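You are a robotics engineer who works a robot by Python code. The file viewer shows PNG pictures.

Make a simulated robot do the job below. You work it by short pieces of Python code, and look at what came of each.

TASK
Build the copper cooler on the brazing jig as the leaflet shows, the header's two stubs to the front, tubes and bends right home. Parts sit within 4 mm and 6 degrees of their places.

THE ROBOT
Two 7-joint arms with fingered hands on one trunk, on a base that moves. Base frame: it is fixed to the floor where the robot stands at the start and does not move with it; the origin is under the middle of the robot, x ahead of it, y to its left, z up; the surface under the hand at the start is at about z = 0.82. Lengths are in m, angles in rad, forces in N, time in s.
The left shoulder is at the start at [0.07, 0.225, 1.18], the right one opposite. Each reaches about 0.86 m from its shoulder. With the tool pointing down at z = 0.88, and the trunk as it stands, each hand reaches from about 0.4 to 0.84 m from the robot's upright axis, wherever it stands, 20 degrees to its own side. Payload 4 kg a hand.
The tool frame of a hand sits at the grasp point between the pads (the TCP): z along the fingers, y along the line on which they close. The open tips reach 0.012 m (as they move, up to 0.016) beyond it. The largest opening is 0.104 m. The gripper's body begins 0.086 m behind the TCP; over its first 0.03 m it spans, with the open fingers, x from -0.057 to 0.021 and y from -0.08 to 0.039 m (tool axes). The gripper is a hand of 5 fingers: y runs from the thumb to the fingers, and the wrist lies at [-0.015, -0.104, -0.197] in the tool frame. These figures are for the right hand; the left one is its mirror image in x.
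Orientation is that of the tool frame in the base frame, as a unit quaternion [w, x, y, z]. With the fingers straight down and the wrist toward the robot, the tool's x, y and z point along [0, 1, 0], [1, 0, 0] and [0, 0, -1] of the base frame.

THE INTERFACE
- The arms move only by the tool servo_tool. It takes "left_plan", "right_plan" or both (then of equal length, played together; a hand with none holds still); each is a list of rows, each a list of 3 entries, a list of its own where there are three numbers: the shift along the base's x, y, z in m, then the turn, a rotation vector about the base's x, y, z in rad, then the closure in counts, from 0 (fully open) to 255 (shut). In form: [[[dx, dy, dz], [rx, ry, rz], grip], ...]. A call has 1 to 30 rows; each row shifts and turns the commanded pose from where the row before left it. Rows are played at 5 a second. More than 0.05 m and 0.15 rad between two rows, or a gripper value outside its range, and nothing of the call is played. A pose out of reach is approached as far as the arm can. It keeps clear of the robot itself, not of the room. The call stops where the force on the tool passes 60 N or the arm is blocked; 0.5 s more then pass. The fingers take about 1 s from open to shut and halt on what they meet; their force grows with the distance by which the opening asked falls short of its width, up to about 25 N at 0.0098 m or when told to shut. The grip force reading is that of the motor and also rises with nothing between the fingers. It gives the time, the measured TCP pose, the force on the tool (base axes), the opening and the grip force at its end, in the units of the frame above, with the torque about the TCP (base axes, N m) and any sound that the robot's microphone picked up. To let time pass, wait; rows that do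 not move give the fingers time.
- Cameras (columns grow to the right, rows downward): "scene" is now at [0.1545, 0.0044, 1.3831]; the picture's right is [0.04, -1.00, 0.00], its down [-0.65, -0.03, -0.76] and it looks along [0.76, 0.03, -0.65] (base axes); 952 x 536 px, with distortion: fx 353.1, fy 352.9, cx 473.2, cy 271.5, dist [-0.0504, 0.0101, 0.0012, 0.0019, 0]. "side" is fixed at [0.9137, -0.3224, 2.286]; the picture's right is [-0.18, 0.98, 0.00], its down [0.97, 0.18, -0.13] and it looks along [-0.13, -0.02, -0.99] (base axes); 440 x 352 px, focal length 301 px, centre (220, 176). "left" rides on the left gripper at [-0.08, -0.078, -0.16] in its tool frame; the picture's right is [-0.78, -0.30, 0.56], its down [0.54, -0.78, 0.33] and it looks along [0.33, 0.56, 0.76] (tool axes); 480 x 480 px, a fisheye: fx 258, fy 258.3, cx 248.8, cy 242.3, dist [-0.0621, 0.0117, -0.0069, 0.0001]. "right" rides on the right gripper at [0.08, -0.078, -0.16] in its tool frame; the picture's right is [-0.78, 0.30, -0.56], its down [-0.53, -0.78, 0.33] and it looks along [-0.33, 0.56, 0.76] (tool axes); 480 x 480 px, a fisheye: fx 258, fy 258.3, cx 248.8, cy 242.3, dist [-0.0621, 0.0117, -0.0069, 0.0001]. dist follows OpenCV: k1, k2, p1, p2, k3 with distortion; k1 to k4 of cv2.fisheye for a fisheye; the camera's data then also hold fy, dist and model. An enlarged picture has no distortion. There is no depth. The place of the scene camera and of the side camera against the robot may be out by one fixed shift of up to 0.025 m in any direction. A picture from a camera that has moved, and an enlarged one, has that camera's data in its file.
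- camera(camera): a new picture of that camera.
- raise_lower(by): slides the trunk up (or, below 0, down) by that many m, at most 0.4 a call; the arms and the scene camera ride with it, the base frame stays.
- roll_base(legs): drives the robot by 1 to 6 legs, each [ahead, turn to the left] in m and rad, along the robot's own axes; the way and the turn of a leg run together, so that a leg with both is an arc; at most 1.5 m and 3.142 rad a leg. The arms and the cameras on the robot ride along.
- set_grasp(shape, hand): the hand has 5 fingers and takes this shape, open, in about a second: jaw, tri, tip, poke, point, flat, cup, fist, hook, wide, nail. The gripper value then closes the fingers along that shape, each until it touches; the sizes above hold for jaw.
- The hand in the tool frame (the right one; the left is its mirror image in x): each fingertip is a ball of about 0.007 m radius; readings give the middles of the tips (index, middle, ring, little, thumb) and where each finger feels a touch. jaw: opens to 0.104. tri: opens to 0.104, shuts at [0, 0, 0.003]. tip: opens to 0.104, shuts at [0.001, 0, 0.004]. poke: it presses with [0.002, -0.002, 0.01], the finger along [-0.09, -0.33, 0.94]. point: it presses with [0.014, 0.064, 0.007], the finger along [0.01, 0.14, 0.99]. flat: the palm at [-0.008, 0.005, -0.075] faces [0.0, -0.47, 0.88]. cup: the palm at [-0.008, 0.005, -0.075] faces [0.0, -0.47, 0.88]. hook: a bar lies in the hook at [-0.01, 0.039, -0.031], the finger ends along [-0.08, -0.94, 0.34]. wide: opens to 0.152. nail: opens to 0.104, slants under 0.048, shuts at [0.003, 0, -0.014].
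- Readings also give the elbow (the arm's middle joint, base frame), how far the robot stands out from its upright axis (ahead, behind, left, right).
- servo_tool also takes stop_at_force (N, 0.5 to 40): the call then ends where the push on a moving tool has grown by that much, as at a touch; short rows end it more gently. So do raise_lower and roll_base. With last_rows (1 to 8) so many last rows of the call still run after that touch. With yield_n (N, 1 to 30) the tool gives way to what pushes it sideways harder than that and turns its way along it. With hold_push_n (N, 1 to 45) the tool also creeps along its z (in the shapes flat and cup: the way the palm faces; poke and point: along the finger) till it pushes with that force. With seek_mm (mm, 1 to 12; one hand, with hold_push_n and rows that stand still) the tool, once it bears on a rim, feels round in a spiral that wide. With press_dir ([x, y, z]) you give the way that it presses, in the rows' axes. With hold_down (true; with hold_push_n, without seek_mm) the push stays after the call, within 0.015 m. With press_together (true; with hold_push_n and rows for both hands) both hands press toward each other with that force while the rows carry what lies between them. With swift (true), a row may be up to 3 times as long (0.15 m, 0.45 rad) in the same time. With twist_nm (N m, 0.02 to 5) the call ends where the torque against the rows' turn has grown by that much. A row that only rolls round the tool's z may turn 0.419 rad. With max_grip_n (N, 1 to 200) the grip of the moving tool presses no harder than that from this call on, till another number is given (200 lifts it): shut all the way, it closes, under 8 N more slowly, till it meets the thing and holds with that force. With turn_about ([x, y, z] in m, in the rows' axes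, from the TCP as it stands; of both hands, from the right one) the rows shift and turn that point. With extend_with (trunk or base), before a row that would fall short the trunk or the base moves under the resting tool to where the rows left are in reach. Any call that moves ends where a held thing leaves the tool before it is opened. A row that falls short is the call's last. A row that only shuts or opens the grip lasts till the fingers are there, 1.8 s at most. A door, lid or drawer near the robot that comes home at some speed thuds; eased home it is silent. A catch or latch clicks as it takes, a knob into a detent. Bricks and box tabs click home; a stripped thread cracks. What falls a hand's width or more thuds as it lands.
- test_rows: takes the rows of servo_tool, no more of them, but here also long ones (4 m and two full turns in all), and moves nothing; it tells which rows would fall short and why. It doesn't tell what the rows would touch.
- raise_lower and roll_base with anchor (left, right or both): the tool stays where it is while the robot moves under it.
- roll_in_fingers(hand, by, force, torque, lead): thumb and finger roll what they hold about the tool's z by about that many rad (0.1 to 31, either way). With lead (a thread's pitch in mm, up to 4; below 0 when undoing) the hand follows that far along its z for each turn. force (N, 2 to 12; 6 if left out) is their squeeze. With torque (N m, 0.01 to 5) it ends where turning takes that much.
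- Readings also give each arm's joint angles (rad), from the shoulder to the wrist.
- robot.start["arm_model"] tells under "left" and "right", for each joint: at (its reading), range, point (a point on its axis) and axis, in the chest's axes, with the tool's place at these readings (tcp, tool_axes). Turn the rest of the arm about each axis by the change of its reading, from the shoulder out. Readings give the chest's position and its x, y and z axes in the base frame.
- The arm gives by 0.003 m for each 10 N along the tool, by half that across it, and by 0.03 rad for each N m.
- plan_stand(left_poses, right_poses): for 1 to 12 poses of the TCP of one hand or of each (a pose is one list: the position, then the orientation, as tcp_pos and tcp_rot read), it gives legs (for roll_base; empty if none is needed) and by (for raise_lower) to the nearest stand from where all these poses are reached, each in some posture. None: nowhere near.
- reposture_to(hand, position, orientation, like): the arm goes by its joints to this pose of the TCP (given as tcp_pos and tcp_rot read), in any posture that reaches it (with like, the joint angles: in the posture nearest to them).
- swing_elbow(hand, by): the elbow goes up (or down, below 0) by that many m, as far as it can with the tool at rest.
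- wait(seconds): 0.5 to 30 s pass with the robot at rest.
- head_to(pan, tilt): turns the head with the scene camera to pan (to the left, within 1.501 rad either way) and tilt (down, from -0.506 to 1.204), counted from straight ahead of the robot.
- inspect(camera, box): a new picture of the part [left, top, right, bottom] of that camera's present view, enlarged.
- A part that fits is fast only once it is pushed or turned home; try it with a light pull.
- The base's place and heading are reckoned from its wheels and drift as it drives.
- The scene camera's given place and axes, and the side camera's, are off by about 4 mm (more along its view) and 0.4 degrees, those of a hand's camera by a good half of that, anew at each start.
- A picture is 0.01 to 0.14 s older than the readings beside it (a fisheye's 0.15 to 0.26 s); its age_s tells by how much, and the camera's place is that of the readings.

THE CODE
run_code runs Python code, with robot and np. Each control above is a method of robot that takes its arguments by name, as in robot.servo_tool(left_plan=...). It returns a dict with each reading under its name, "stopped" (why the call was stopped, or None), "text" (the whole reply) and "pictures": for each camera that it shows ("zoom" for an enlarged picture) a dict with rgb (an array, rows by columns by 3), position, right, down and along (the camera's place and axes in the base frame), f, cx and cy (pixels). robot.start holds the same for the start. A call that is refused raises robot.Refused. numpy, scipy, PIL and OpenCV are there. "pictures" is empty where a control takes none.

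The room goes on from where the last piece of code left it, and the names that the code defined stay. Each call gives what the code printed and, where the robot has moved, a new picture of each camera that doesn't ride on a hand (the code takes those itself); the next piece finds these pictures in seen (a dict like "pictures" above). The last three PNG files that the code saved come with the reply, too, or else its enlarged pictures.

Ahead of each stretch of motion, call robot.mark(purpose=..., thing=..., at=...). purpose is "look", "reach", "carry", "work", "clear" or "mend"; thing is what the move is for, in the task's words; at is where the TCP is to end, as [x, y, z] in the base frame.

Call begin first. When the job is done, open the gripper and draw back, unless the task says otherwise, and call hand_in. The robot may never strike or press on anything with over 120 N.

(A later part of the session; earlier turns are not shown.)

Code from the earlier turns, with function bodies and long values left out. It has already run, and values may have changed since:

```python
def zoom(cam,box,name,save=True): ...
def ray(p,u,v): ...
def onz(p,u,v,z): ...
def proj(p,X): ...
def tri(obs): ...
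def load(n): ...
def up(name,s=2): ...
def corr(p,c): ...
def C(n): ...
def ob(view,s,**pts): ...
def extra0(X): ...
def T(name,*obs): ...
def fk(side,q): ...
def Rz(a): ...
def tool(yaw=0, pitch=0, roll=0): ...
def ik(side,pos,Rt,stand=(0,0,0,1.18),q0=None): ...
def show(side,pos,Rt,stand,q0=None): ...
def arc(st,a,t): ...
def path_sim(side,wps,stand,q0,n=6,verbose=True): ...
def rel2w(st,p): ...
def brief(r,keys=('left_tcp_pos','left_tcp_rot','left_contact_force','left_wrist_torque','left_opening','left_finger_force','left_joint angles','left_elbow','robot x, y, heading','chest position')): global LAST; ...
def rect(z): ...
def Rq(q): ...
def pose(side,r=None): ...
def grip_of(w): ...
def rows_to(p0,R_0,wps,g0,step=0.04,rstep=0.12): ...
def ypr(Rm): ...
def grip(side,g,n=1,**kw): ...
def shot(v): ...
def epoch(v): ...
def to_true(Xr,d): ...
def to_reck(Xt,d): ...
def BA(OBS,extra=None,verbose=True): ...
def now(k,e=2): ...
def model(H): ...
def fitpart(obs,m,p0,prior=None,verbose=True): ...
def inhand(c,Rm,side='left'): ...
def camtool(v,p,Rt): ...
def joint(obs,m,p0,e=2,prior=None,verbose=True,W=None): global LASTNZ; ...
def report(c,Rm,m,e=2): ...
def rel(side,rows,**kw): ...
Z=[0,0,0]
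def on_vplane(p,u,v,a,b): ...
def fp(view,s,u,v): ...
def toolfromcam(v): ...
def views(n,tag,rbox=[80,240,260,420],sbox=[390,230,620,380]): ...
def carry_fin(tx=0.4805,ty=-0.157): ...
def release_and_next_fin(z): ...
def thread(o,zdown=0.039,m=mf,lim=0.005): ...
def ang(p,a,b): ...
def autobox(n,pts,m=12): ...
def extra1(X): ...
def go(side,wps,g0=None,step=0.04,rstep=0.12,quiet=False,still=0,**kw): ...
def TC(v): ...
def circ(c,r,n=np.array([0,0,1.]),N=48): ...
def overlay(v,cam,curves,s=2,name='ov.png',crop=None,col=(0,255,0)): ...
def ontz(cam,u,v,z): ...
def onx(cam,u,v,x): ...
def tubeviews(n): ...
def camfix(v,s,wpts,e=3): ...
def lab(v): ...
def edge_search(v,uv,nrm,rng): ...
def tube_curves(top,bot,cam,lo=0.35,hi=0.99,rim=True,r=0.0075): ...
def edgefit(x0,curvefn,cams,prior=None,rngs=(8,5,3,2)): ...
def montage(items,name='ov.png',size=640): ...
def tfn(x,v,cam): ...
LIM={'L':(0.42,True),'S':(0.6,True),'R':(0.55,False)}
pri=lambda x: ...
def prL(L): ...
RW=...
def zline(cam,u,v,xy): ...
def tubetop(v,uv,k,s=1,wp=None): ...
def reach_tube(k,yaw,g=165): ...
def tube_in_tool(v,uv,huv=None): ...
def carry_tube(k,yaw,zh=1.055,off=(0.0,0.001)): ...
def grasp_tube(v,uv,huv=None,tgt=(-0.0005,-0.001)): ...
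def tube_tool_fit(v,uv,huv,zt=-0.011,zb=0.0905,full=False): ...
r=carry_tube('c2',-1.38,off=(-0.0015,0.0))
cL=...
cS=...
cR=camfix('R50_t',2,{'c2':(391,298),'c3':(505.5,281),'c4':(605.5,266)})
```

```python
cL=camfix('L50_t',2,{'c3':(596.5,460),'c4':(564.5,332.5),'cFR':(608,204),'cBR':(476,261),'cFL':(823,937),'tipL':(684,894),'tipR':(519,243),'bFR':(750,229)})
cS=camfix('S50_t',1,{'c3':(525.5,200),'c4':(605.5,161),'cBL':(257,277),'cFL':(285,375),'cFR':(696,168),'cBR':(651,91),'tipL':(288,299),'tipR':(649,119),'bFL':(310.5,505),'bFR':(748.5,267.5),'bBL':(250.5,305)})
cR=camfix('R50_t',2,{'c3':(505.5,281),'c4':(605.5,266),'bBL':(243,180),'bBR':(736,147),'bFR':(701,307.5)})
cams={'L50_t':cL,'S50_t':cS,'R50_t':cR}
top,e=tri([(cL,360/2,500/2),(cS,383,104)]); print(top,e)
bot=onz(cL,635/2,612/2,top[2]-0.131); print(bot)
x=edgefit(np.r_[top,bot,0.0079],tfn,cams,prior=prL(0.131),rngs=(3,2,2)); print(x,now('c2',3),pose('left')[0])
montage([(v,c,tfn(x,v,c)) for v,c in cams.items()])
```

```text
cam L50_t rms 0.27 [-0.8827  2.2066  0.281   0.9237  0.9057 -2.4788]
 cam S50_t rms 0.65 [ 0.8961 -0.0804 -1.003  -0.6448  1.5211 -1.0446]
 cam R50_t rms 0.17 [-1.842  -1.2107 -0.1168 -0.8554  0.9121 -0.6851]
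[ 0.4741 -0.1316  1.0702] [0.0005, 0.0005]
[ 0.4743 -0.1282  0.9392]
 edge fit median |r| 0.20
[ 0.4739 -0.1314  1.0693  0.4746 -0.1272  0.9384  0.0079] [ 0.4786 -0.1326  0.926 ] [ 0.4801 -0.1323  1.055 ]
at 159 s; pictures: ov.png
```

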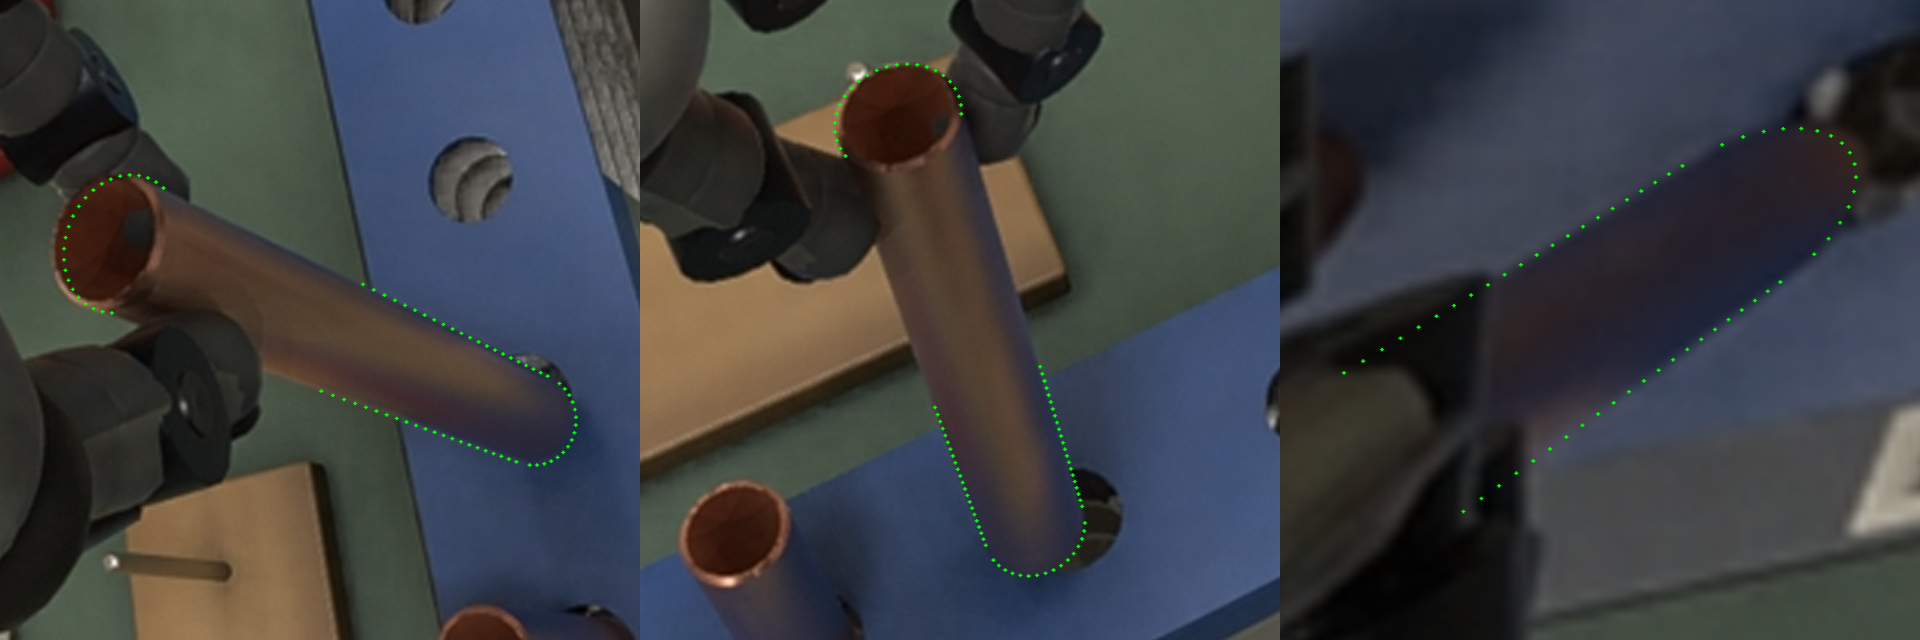

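```python
def tube_corr(x,k,zfoot=0.930):
    top,bot=x[:3],x[3:6]; p,Rt=pose('left'); a=(bot-top)/np.linalg.norm(bot-top)
    rv=np.cross(a,[0,0,-1.0])
    piv=top+a*0.014
    c=now(k,3); d=np.array([c[0]-piv[0],c[1]-piv[1],zfoot-bot[2]]); print('d',d,'rv',rv)
    return d,rv
d,rv=tube_corr(x,'c2')
r=rel('left',[(d*[0.6,0.6,0.4],rv*0.6,None),(d*[0.4,0.4,0.6],rv*0.4,None),(Z,Z,None),(Z,Z,None)])
tubeviews(51)
```

```text
d [ 0.0046 -0.0017 -0.0084] rv [-0.0321  0.0048  0.    ]
stopped: None | clock 160.1
  left_tcp_pos [0.4847, -0.1346, 1.0471]
  left_contact_force [0.1, 0.8, -0.4]
  left_wrist_torque [-0.03, -0.04, 0.01]
  left_opening 0.0106
  >> left_mean force: [0.12, -0.1, -0.66]
  >> left_touch: [[-0.0024, 0.0081, 0.0039], -, -, -, [-0.0021, -0.0067, 0.0028]]
  >> right_mean force: [0.27, -0.11, -0.66]
  >> left joints allow a turn about the tool's z of: [3.84, -0.175]
  ypr [-1.3825  0.0215 -0.006 ]
at 160 s; pictures: scene, side, L51_t.png, S51_t.png, R51_t.png
```

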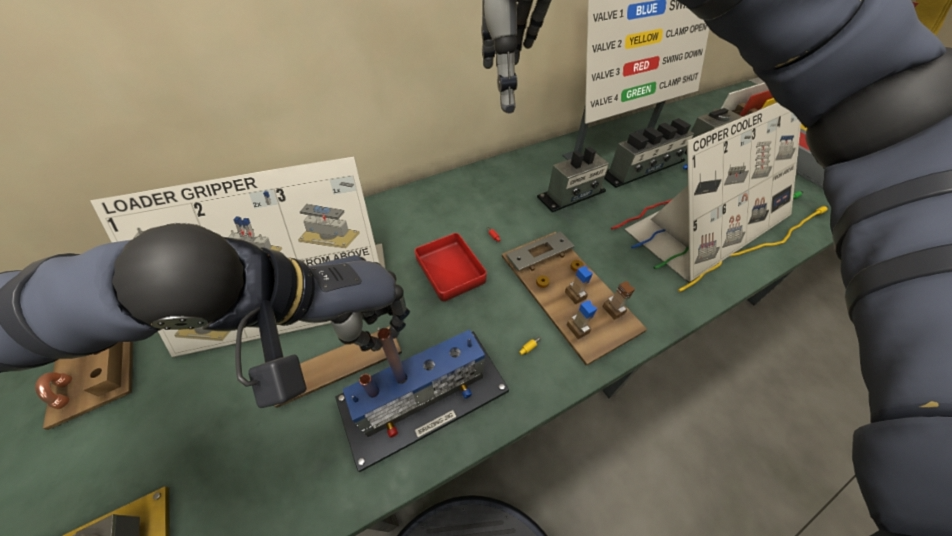

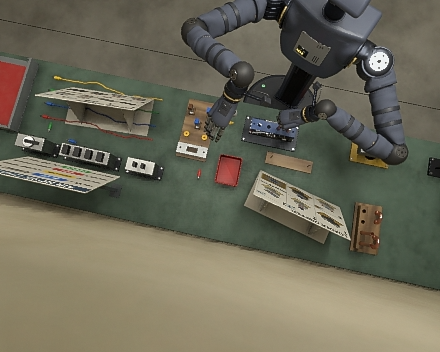

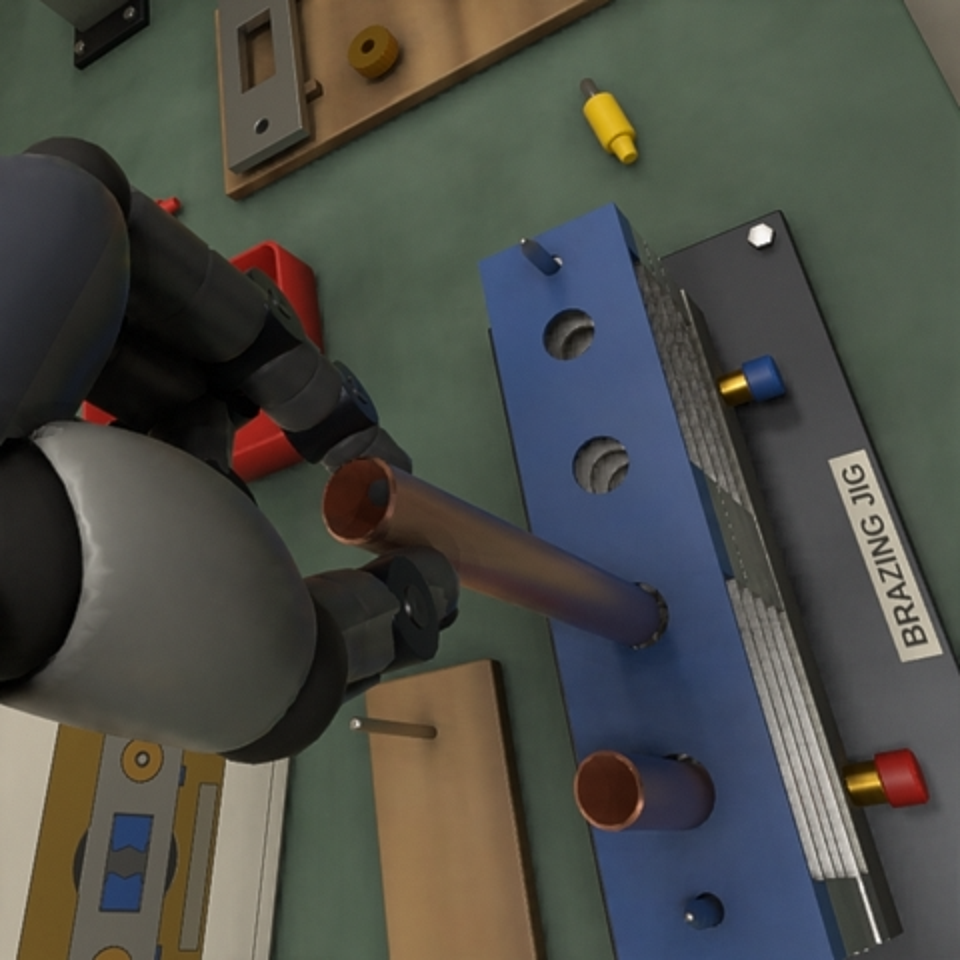

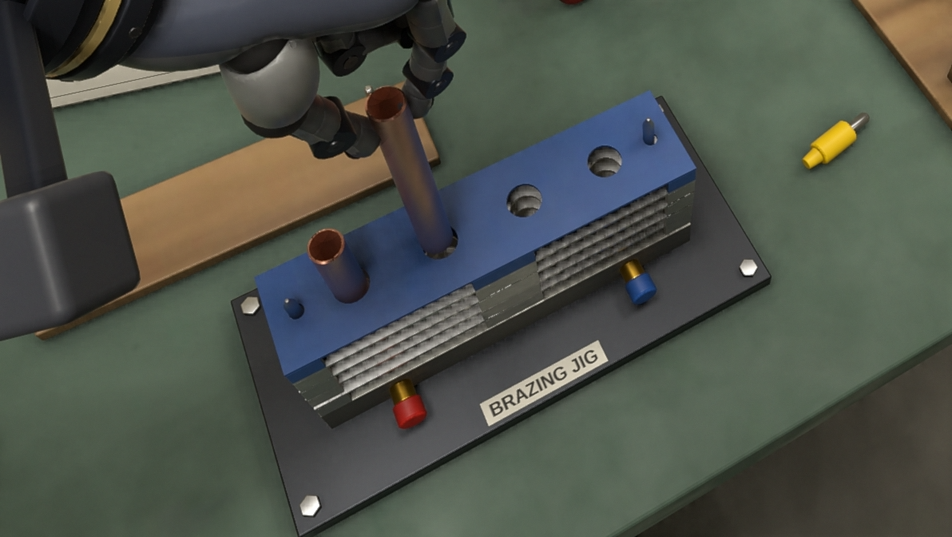

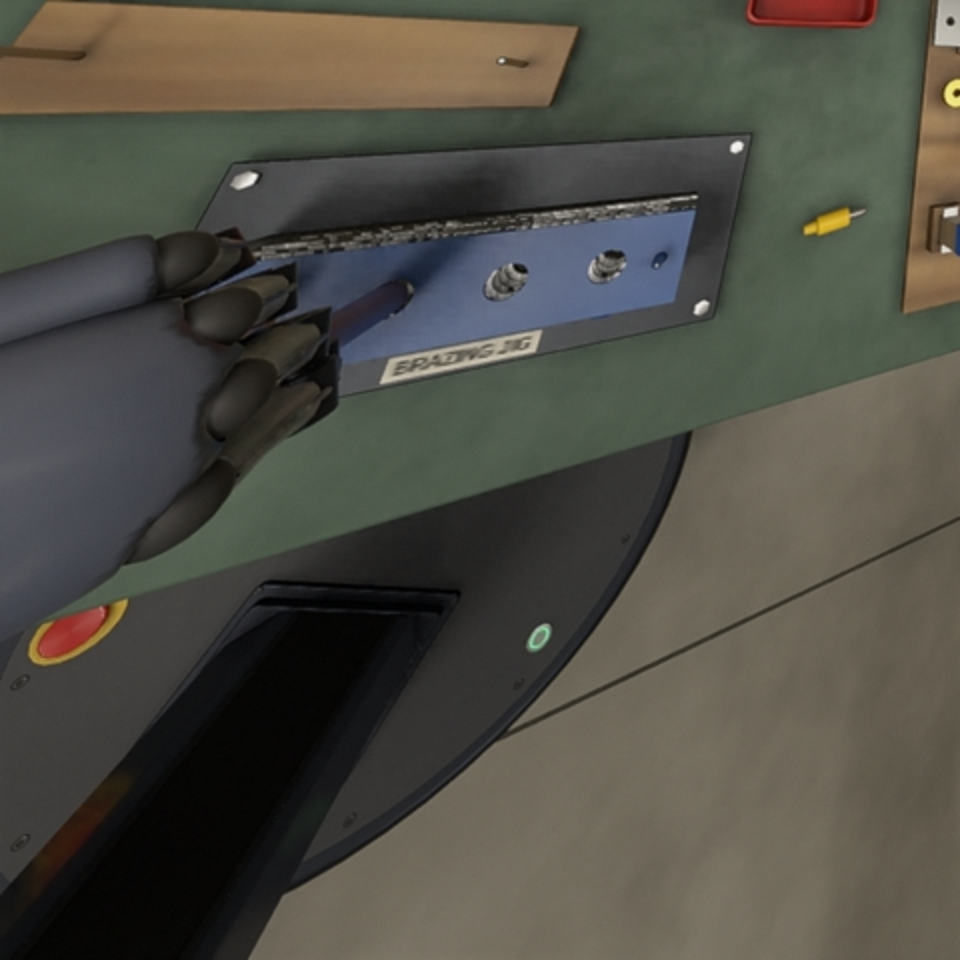

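```python
cL=camfix('L51_t',2,{'c3':(601,464.5),'c4':(568.5,334),'cFR':(613,203),'cBR':(479,263),'tipL':(689,916),'tipR':(524,242),'bFR':(761,235)})
cS=camfix('S51_t',1,{'c3':(524.5,200.5),'c4':(604.7,161.5),'cBL':(256,277.5),'cFL':(284,375.5),'cFR':(695,168.5),'cBR':(650,91.5),'tipL':(287,299.5),'tipR':(648,119.5),'bFL':(309.7,505.5),'bFR':(748,268),'bBL':(249.7,305.5)})
cR=camfix('R51_t',2,{'c3':(507,281),'c4':(607,266),'bBL':(244,180),'bBR':(737,147),'bFR':(702,307.5)})
cams={'L51_t':cL,'S51_t':cS,'R51_t':cR}
top,e=tri([(cL,360/2,500/2),(cS,386,103.5)]); print(top,e)
bot=onz(cL,635/2,612/2,top[2]-0.131); print(bot)
x=edgefit(np.r_[top,bot,0.0079],tfn,cams,prior=prL(0.131),rngs=(3,2,2)); print(x,now('c2',3),pose('left')[0])
d,rv=tube_corr(x,'c2')
```

```text
cam L51_t rms 0.45 [-0.5196  0.6452 -0.6075  2.0419  0.6657 -2.3918]
 cam S51_t rms 0.64 [ 1.1893 -0.1996 -1.1033 -0.5371  1.5236 -1.1855]
 cam R51_t rms 0.22 [-1.5191 -1.4846 -0.1228 -1.6803  0.9145 -0.8583]
[ 0.4793 -0.1334  1.0603] [0.0, 0.0]
[ 0.478  -0.1329  0.9293]
 edge fit median |r| 0.16
[ 0.4801 -0.1338  1.058   0.4779 -0.1317  0.927   0.0079] [ 0.4786 -0.1326  0.926 ] [ 0.4847 -0.1346  1.0471]
d [-0.0012  0.001   0.003 ] rv [-0.0159 -0.0164 -0.    ]
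at 160 s; pictures: none, as the robot has not moved
```

```python
J,e=tri([(cL,414/2,607/2),(cS,327,149)]); p,Rt=pose('left'); print(J,e,'rel to tube top',J-top)
J2,e=tri([(cL,358/2,397/2),(cS,442,80)]); print(J2,e,J2-top)
zoom('scene',[330,305,420,375],'S51_z')
```

```text
[ 0.4634 -0.1083  1.0751] [0.0002, 0.0002] rel to tube top [-0.0159  0.0251  0.0149]
[ 0.4814 -0.1564  1.0538] [0.0008, 0.0008] [ 0.0022 -0.023  -0.0065]
at 160 s; pictures: S51_z.png
```

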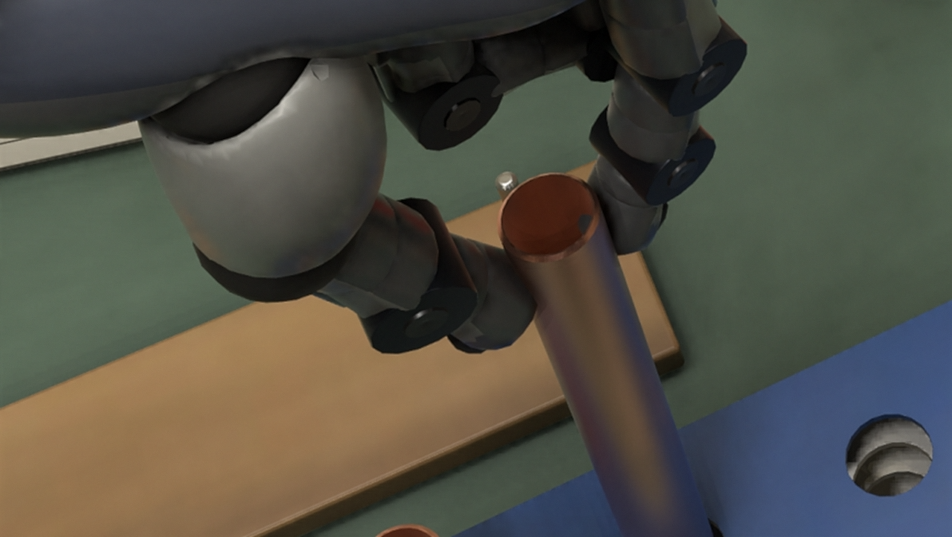

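```python
c=now('c2',3)
robot.mark(purpose='work',thing='tube',at=[c[0],c[1],0.961])
rows=[([-0.0006,0.0003,-0.001],[-0.008,-0.012,0],None)]+[([0,0,-0.004],Z,None)]*2+[([0,0,-0.005],Z,None)]*16
r=rel('left',rows,stop_at_force=5)
print(r['left_touch'])
tubeviews(52)
```

```text
stopped: stopped in row 19 (left hand): the force on the tool changed by as much as was asked; the commanded pose now lies on the row's line, as far along as the tool got | clock 164.8
  left_tcp_pos [0.4834, -0.1352, 0.96]
  left_contact_force [-0.6, 0.4, 1.0]
  left_wrist_torque [0.02, -0.01, 0.01]
  left_opening 0.0107
  >> left_touch: [[-0.0031, 0.0081, 0.0035], -, -, -, [-0.0025, -0.0069, 0.0029]]
  >> left joints allow a turn about the tool's z of: [3.84, -1.047]
  >> stopped in row 19 (left hand): the force on the tool changed by as much as was asked; the commanded pose now lies on the row's line, as far along as the tool got
  ypr [-1.3825  0.0364  0.0026]
[[-0.0031, 0.0081, 0.0035], None, None, None, [-0.0025, -0.0069, 0.0029]]
at 165 s; pictures: scene, side, L52_t.png, S52_t.png, R52_t.png
```

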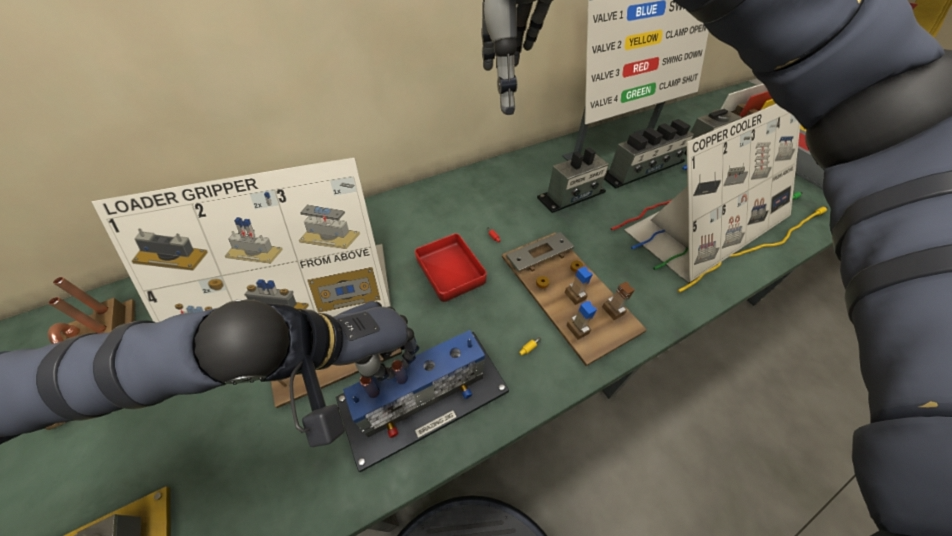

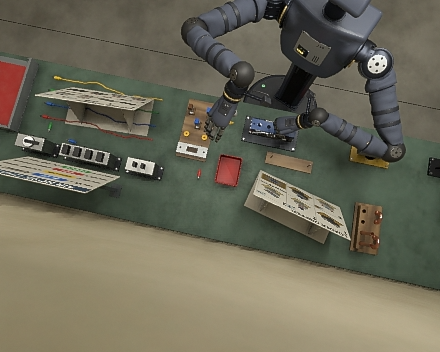

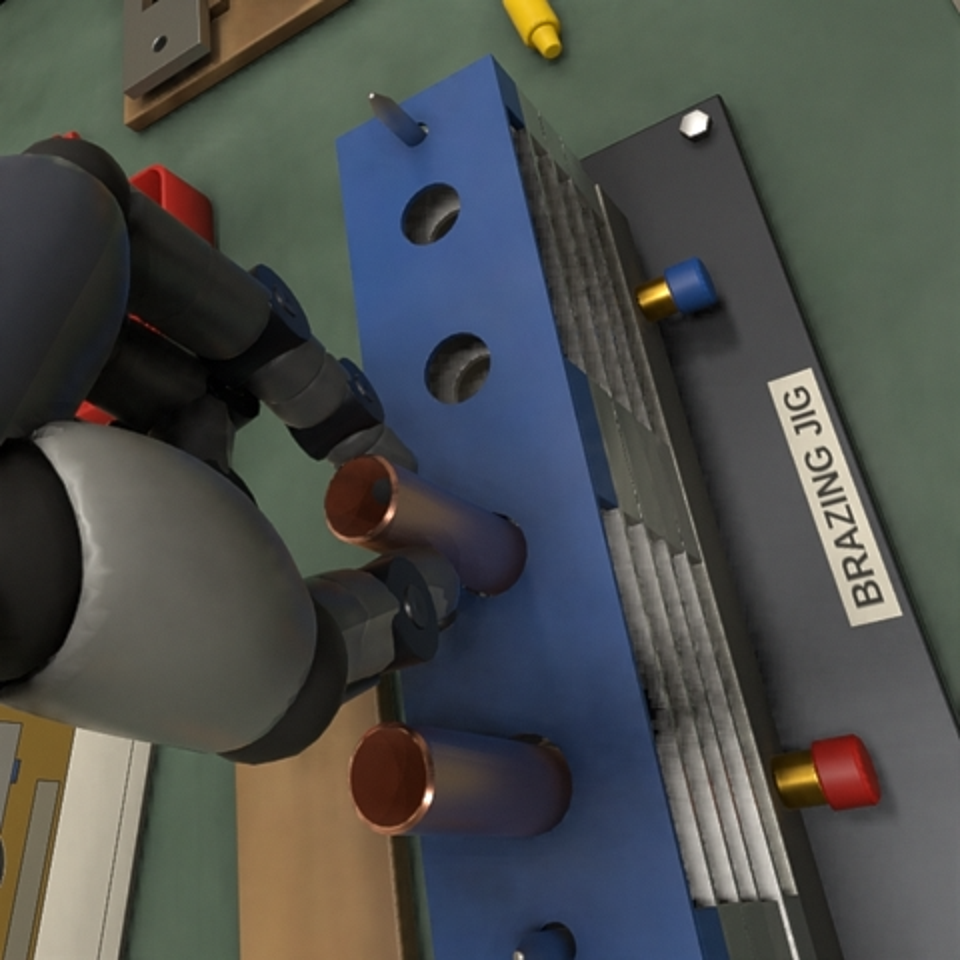

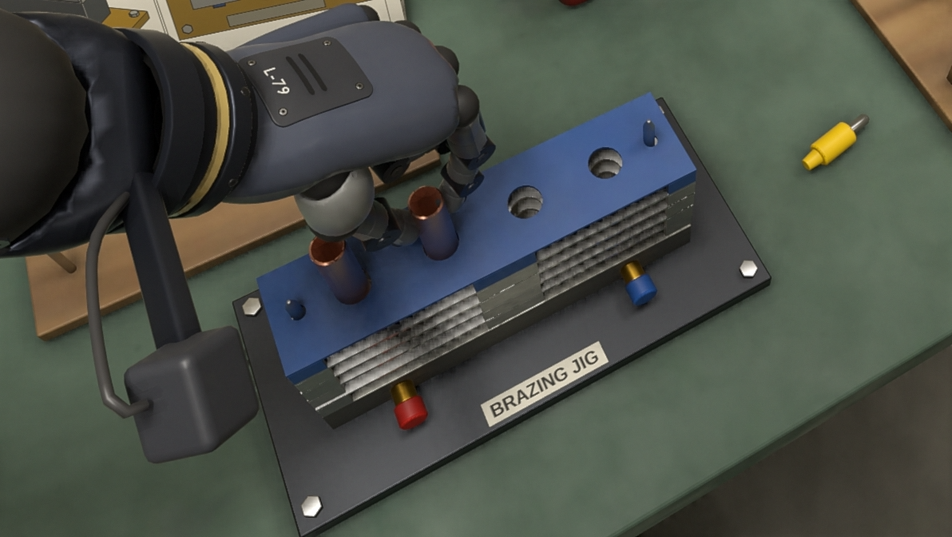

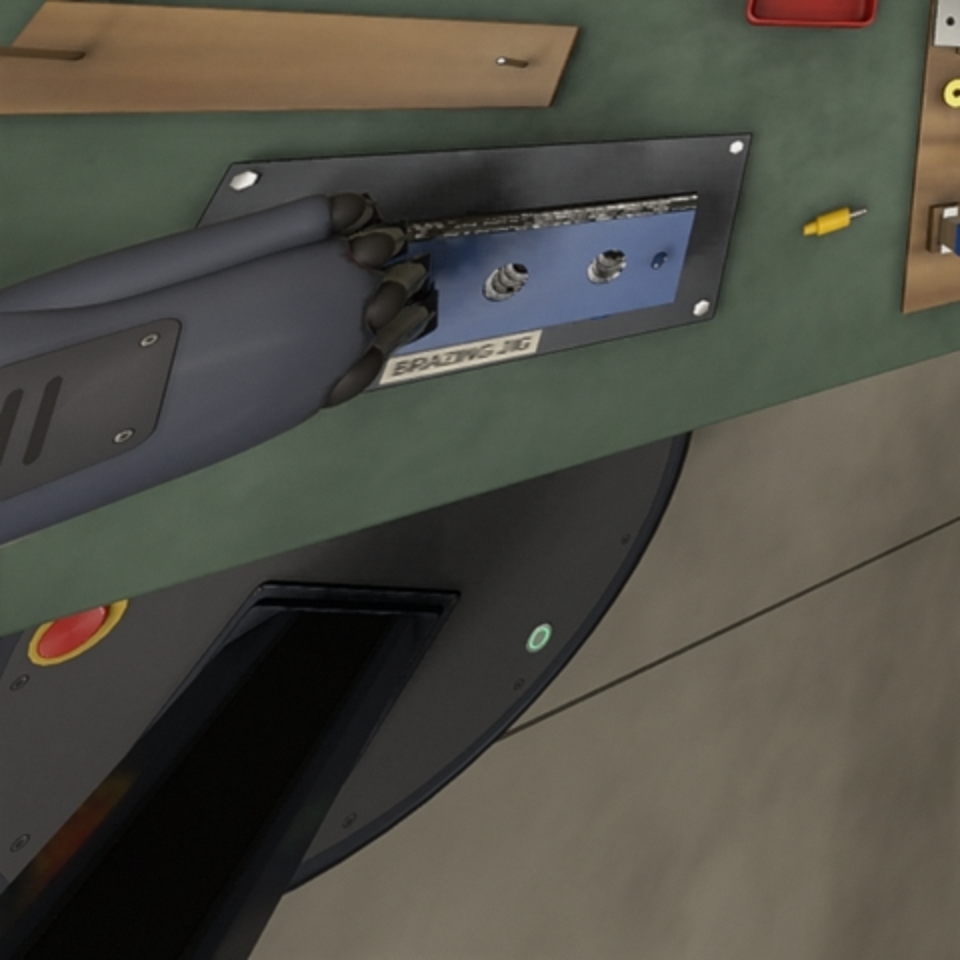

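```python
r=rel('left',[([0,0,-0.0015],Z,None)]*4,stop_at_force=12)
print(r['left_touch'])
tubeviews(53)
```

```text
stopped: None | clock 166.1
  left_tcp_pos [0.4829, -0.1342, 0.9582]
  left_contact_force [2.0, 0.2, 5.0]
  left_wrist_torque [0.03, 0.0, -0.02]
  left_opening 0.0101
  >> left_touch: [[-0.0025, 0.0077, 0.004], -, -, -, [-0.0032, -0.0073, 0.0022]]
  >> left joints allow a turn about the tool's z of: [3.84, -1.047]
  ypr [-1.3844  0.0402  0.0003]
[[-0.0025, 0.0077, 0.004], None, None, None, [-0.0032, -0.0073, 0.0022]]
at 166 s; pictures: scene, side, L53_t.png, S53_t.png, R53_t.png
```

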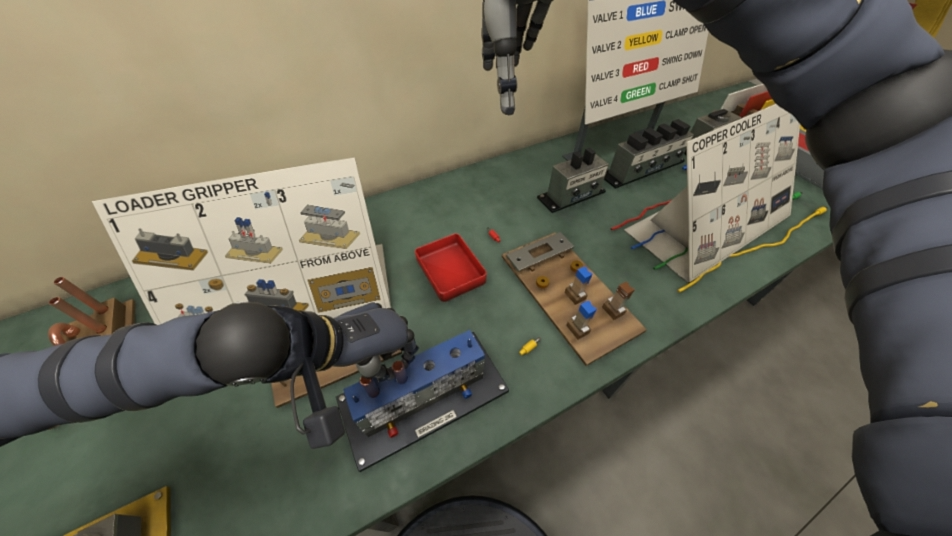

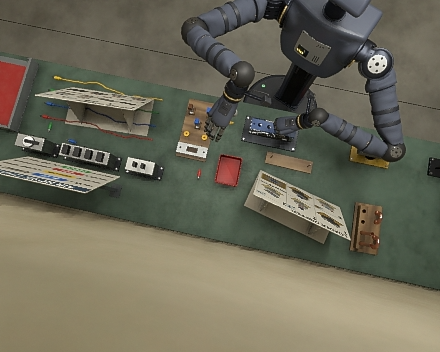

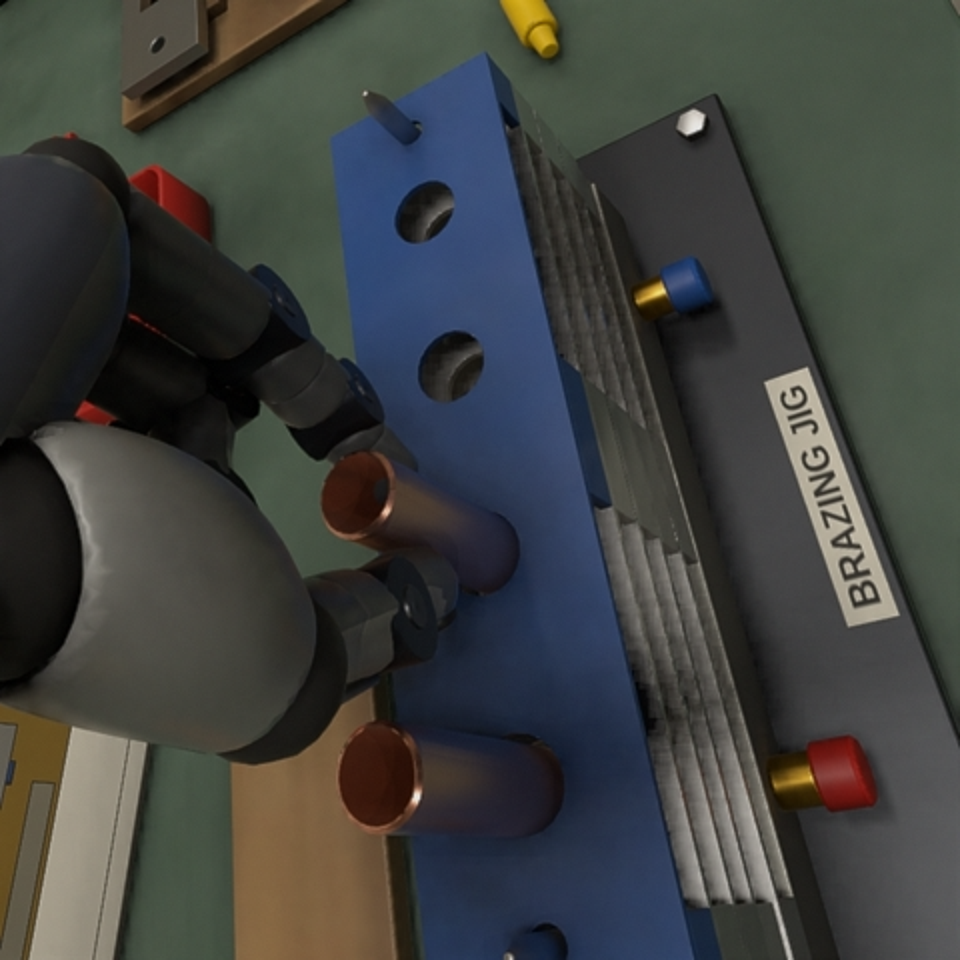

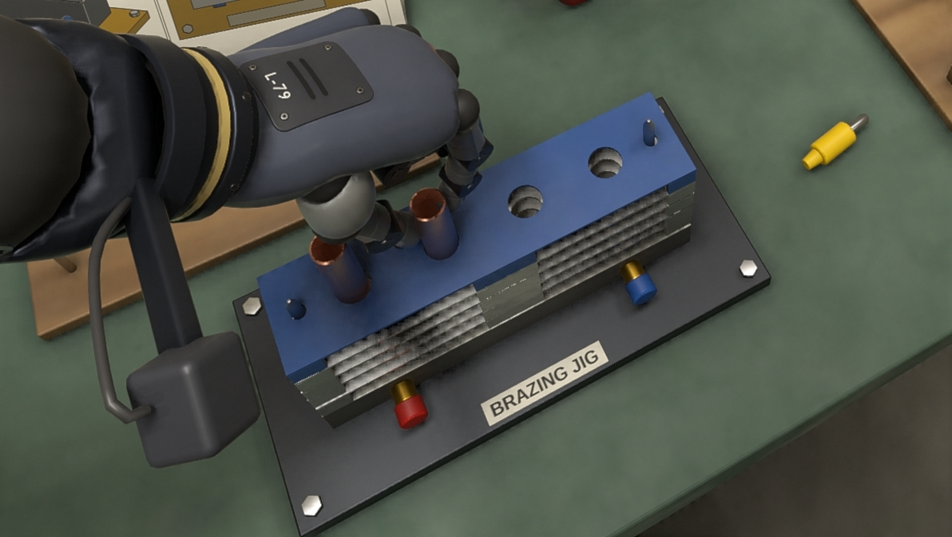

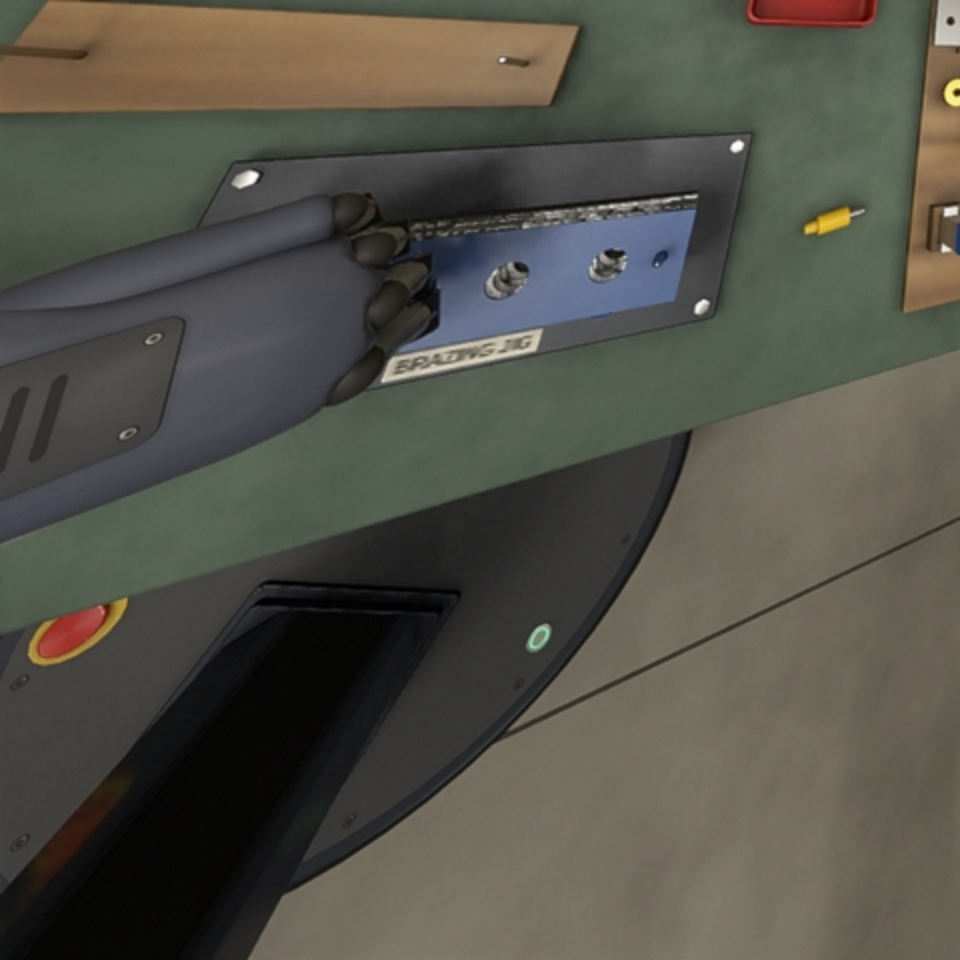

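```python
cL=camfix('L53_t',2,{'c3':(451,366),'c4':(424.5,211.5),'cFR':(486,52),'cBR':(330,137),'tipR':(366,93),'bFR':(691,123)})
cS=camfix('S53_t',1,{'c3':(525.5,201.5),'c4':(605,162.5),'cBL':(258,278),'cFL':(286,376.5),'cFR':(696,169.5),'cBR':(651,92.5),'tipL':(289,300),'tipR':(649,120.5),'bFL':(311.7,505.5),'bFR':(748.3,268.5),'bBL':(251.7,305.5)})
print(tri([(cL,357.5/2,495/2),(cS,427.5,204)]))
print(tri([(cL,380/2,778/2),(cS,327,248)]))
```

```text
cam L53_t rms 0.52 [ 1.8165  2.1642 -2.2749  2.7496  0.44   -4.2793]
 cam S53_t rms 0.65 [-0.1109 -0.6284 -0.841  -0.5311  1.0591 -0.4856]
(array([ 0.4775, -0.1333,  0.9725]), [0.0002, 0.0002])
(array([ 0.4784, -0.088 ,  0.9753]), [0.0001, 0.0001])
at 166 s; pictures: none, as the robot has not moved
```

```python
r=rel('left',[([0,0,0.002],Z,None)]*4+[(Z,Z,None)]*2)
print(r['left_touch'])
zoom('left',[170,170,370,370],'L54_t',False);up('L54_t')
zoom('scene',[310,300,520,470],'S54_t')
```

```text
stopped: None | clock 167.4
  left_tcp_pos [0.4848, -0.1344, 0.9609]
  left_contact_force [3.5, -0.3, -1.9]
  left_wrist_torque [-0.02, -0.01, -0.03]
  left_opening 0.0083
  >> left_mean force: [2.07, 0.09, -2.26]
  >> left_touch: [[-0.003, 0.0076, 0.0038], -, -, -, [-0.0044, -0.0049, 0.0029]]
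  >> right_mean force: [-0.04, -0.27, 0.2]
  >> left joints allow a turn about the tool's z of: [3.84, -1.047]
  ypr [-1.3824  0.036  -0.0014]
[[-0.003, 0.0076, 0.0038], None, None, None, [-0.0044, -0.0049, 0.0029]]
at 167 s; pictures: scene, side, L54_t.png, S54_t.png
```

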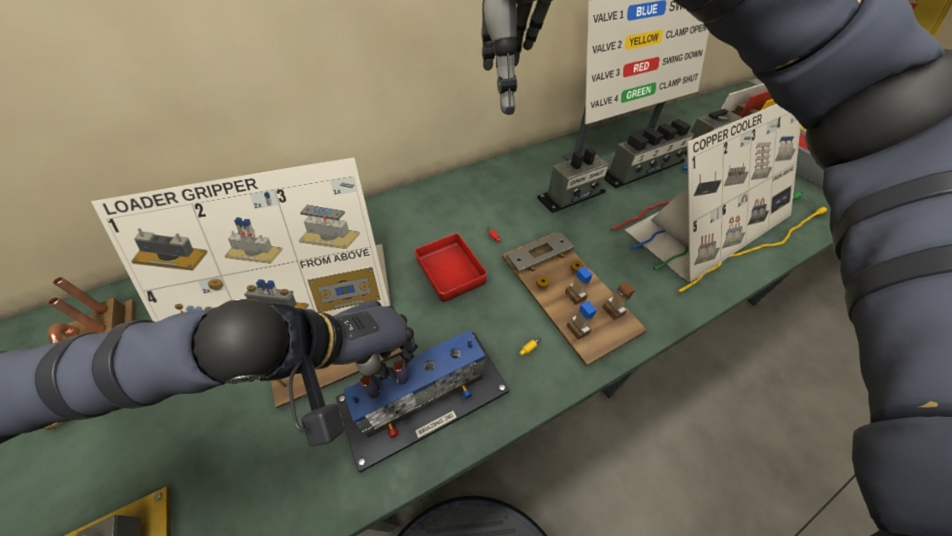

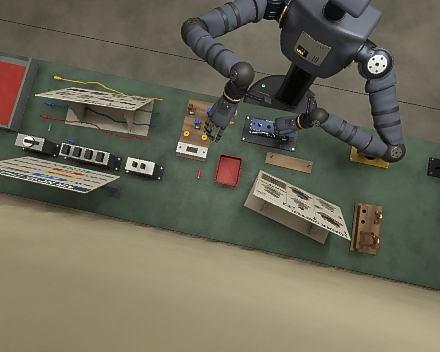

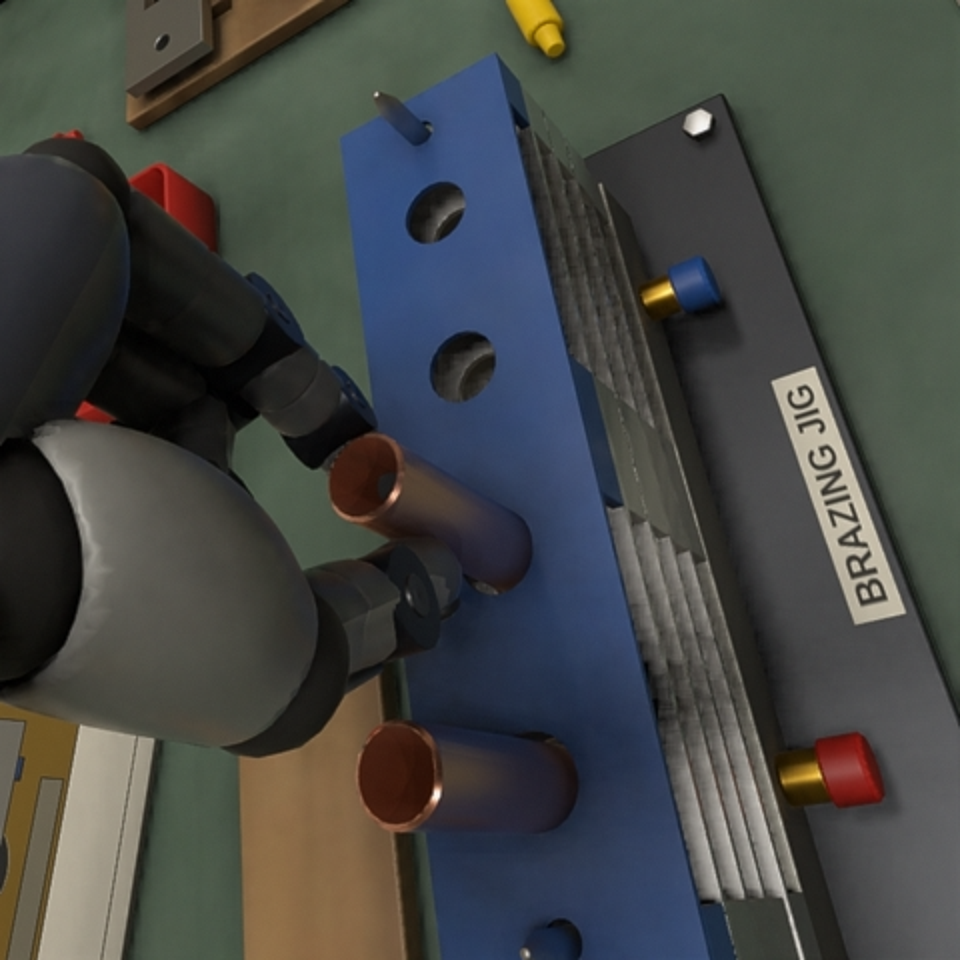

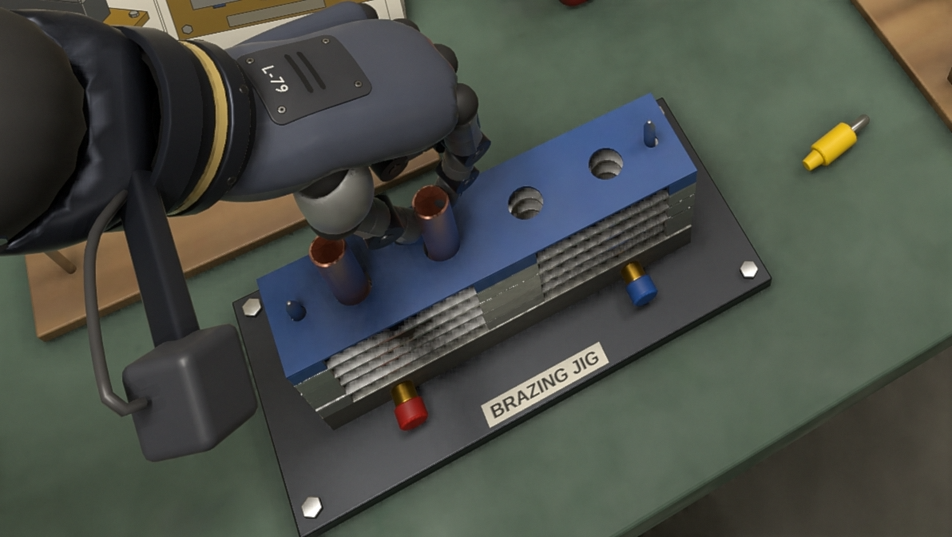

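```python
cL=camfix('L54_t',2,{'c3':(462.5,366),'c4':(436,212),'cFR':(497,54),'cBR':(341,138),'tipR':(378,95),'bFR':(698,123)})
cS=camfix('S54_t',1,{'c3':(526,202.5),'c4':(605.7,163.5),'cBL':(258,279),'cFL':(286.5,377.5),'cFR':(696.5,170.5),'cBR':(651.5,93.5),'tipL':(289,301),'tipR':(649.5,121.5),'bFL':(311.7,507.5),'bFR':(748.7,269.5),'bBL':(251.7,306.5)})
t2,e=tri([(cL,366/2,478/2),(cS,430.5,202)]);t1,e1=tri([(cL,399/2,776/2),(cS,327.5,250)]);print(t2,e,t1,e1)
for t in (t1,t2):
    x=edgefit(np.r_[t],lambda x,v_,cam:[circ(x[:3],0.0079,N=40)],{'L54_t':cL,'S54_t':cS},rngs=(2,1.5)); print(x)
```

```text
cam L54_t rms 0.47 [-0.0365  1.1216 -2.6915  2.3383  2.1353 -1.8657]
 cam S54_t rms 0.68 [ 0.8962 -0.3328 -1.1119 -0.6957  1.6429 -0.8496]
[ 0.4764 -0.1347  0.9767] [0.0002, 0.0002] [ 0.4786 -0.0877  0.9748] [0.0002, 0.0002]
 edge fit median |r| 0.26
[ 0.4796 -0.0879  0.9731]
 edge fit median |r| 0.23
[ 0.476  -0.1347  0.9771]
at 167 s; pictures: none, as the robot has not moved
```

```python
r=rel('left',[([-0.0015,0.0005,-0.002],Z,None),([-0.001,0,-0.002],Z,None),([0,0,-0.002],Z,None),([0,0,-0.0015],Z,None)],stop_at_force=12)
print(r['left_touch'])
p,Rt=pose('left')
robot.mark(purpose='clear',thing='tube',at=[p[0],p[1],0.995])
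r=rel('left',[(Z,Z,195),([0,0,0.015],Z,190),([0,0,0.02],Z,190)])
print(r['left_touch'])
zoom('left',[170,170,370,370],'L55_t',False);up('L55_t')
zoom('scene',[310,300,520,470],'S55_t')
```

```text
stopped: None | clock 168.5
  left_tcp_pos [0.484, -0.135, 0.9565]
  left_contact_force [8.3, -0.5, 2.2]
  left_wrist_torque [0.01, -0.03, 0.05]
  left_opening 0.0091
  >> left_touch: [[-0.003, 0.007, 0.0029], -, -, -, [-0.0024, -0.0054, 0.0032]]
  >> left joints allow a turn about the tool's z of: [3.84, -1.047]
  ypr [-1.3785  0.0404  0.0021]
[[-0.003, 0.007, 0.0029], None, None, None, [-0.0024, -0.0054, 0.0032]]
stopped: None | clock 171.1
  left_tcp_pos [0.481, -0.134, 0.9904]
  left_contact_force [-0.2, -1.2, 0.1]
  left_wrist_torque [0.0, 0.0, 0.01]
  left_opening 0.0257
  >> left joints allow a turn about the tool's z of: [3.84, -0.175]
  ypr [-1.3824  0.0362  0.0006]
Traceback (most recent call last):
  File "code112", line 6, in <module>
    print(r['left_touch'])
          ~^^^^^^^^^^^^^^
KeyError: 'left_touch'
at 171 s; pictures: scene, side
```

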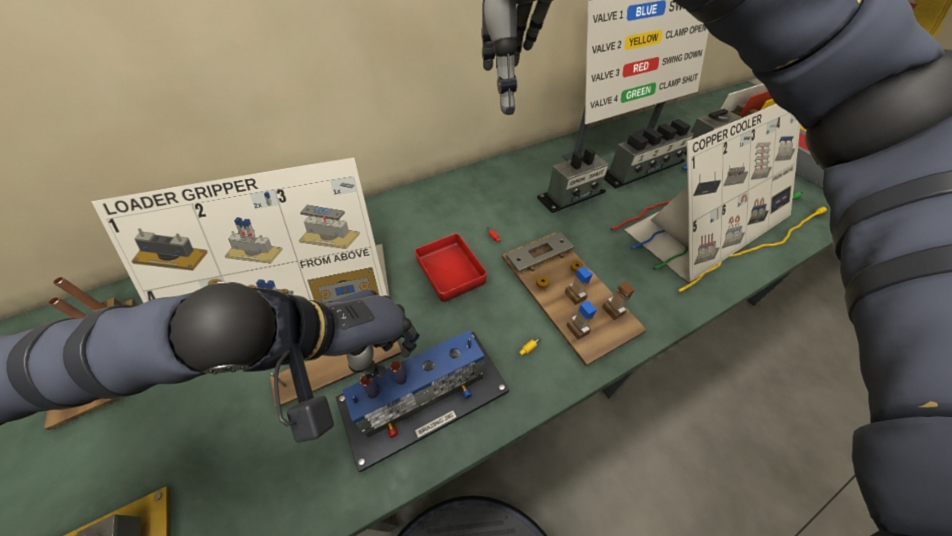

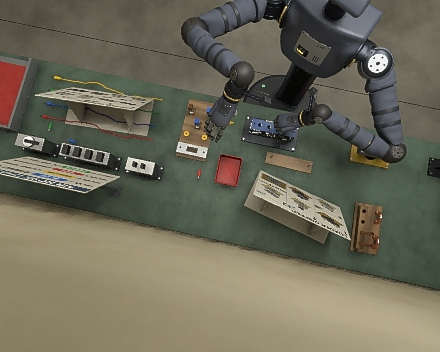

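```python
zoom('left',[170,170,370,370],'L55_t',False);up('L55_t')
zoom('scene',[310,300,520,470],'S55_t')
```

```text
at 171 s; pictures: L55_t.png, S55_t.png
```

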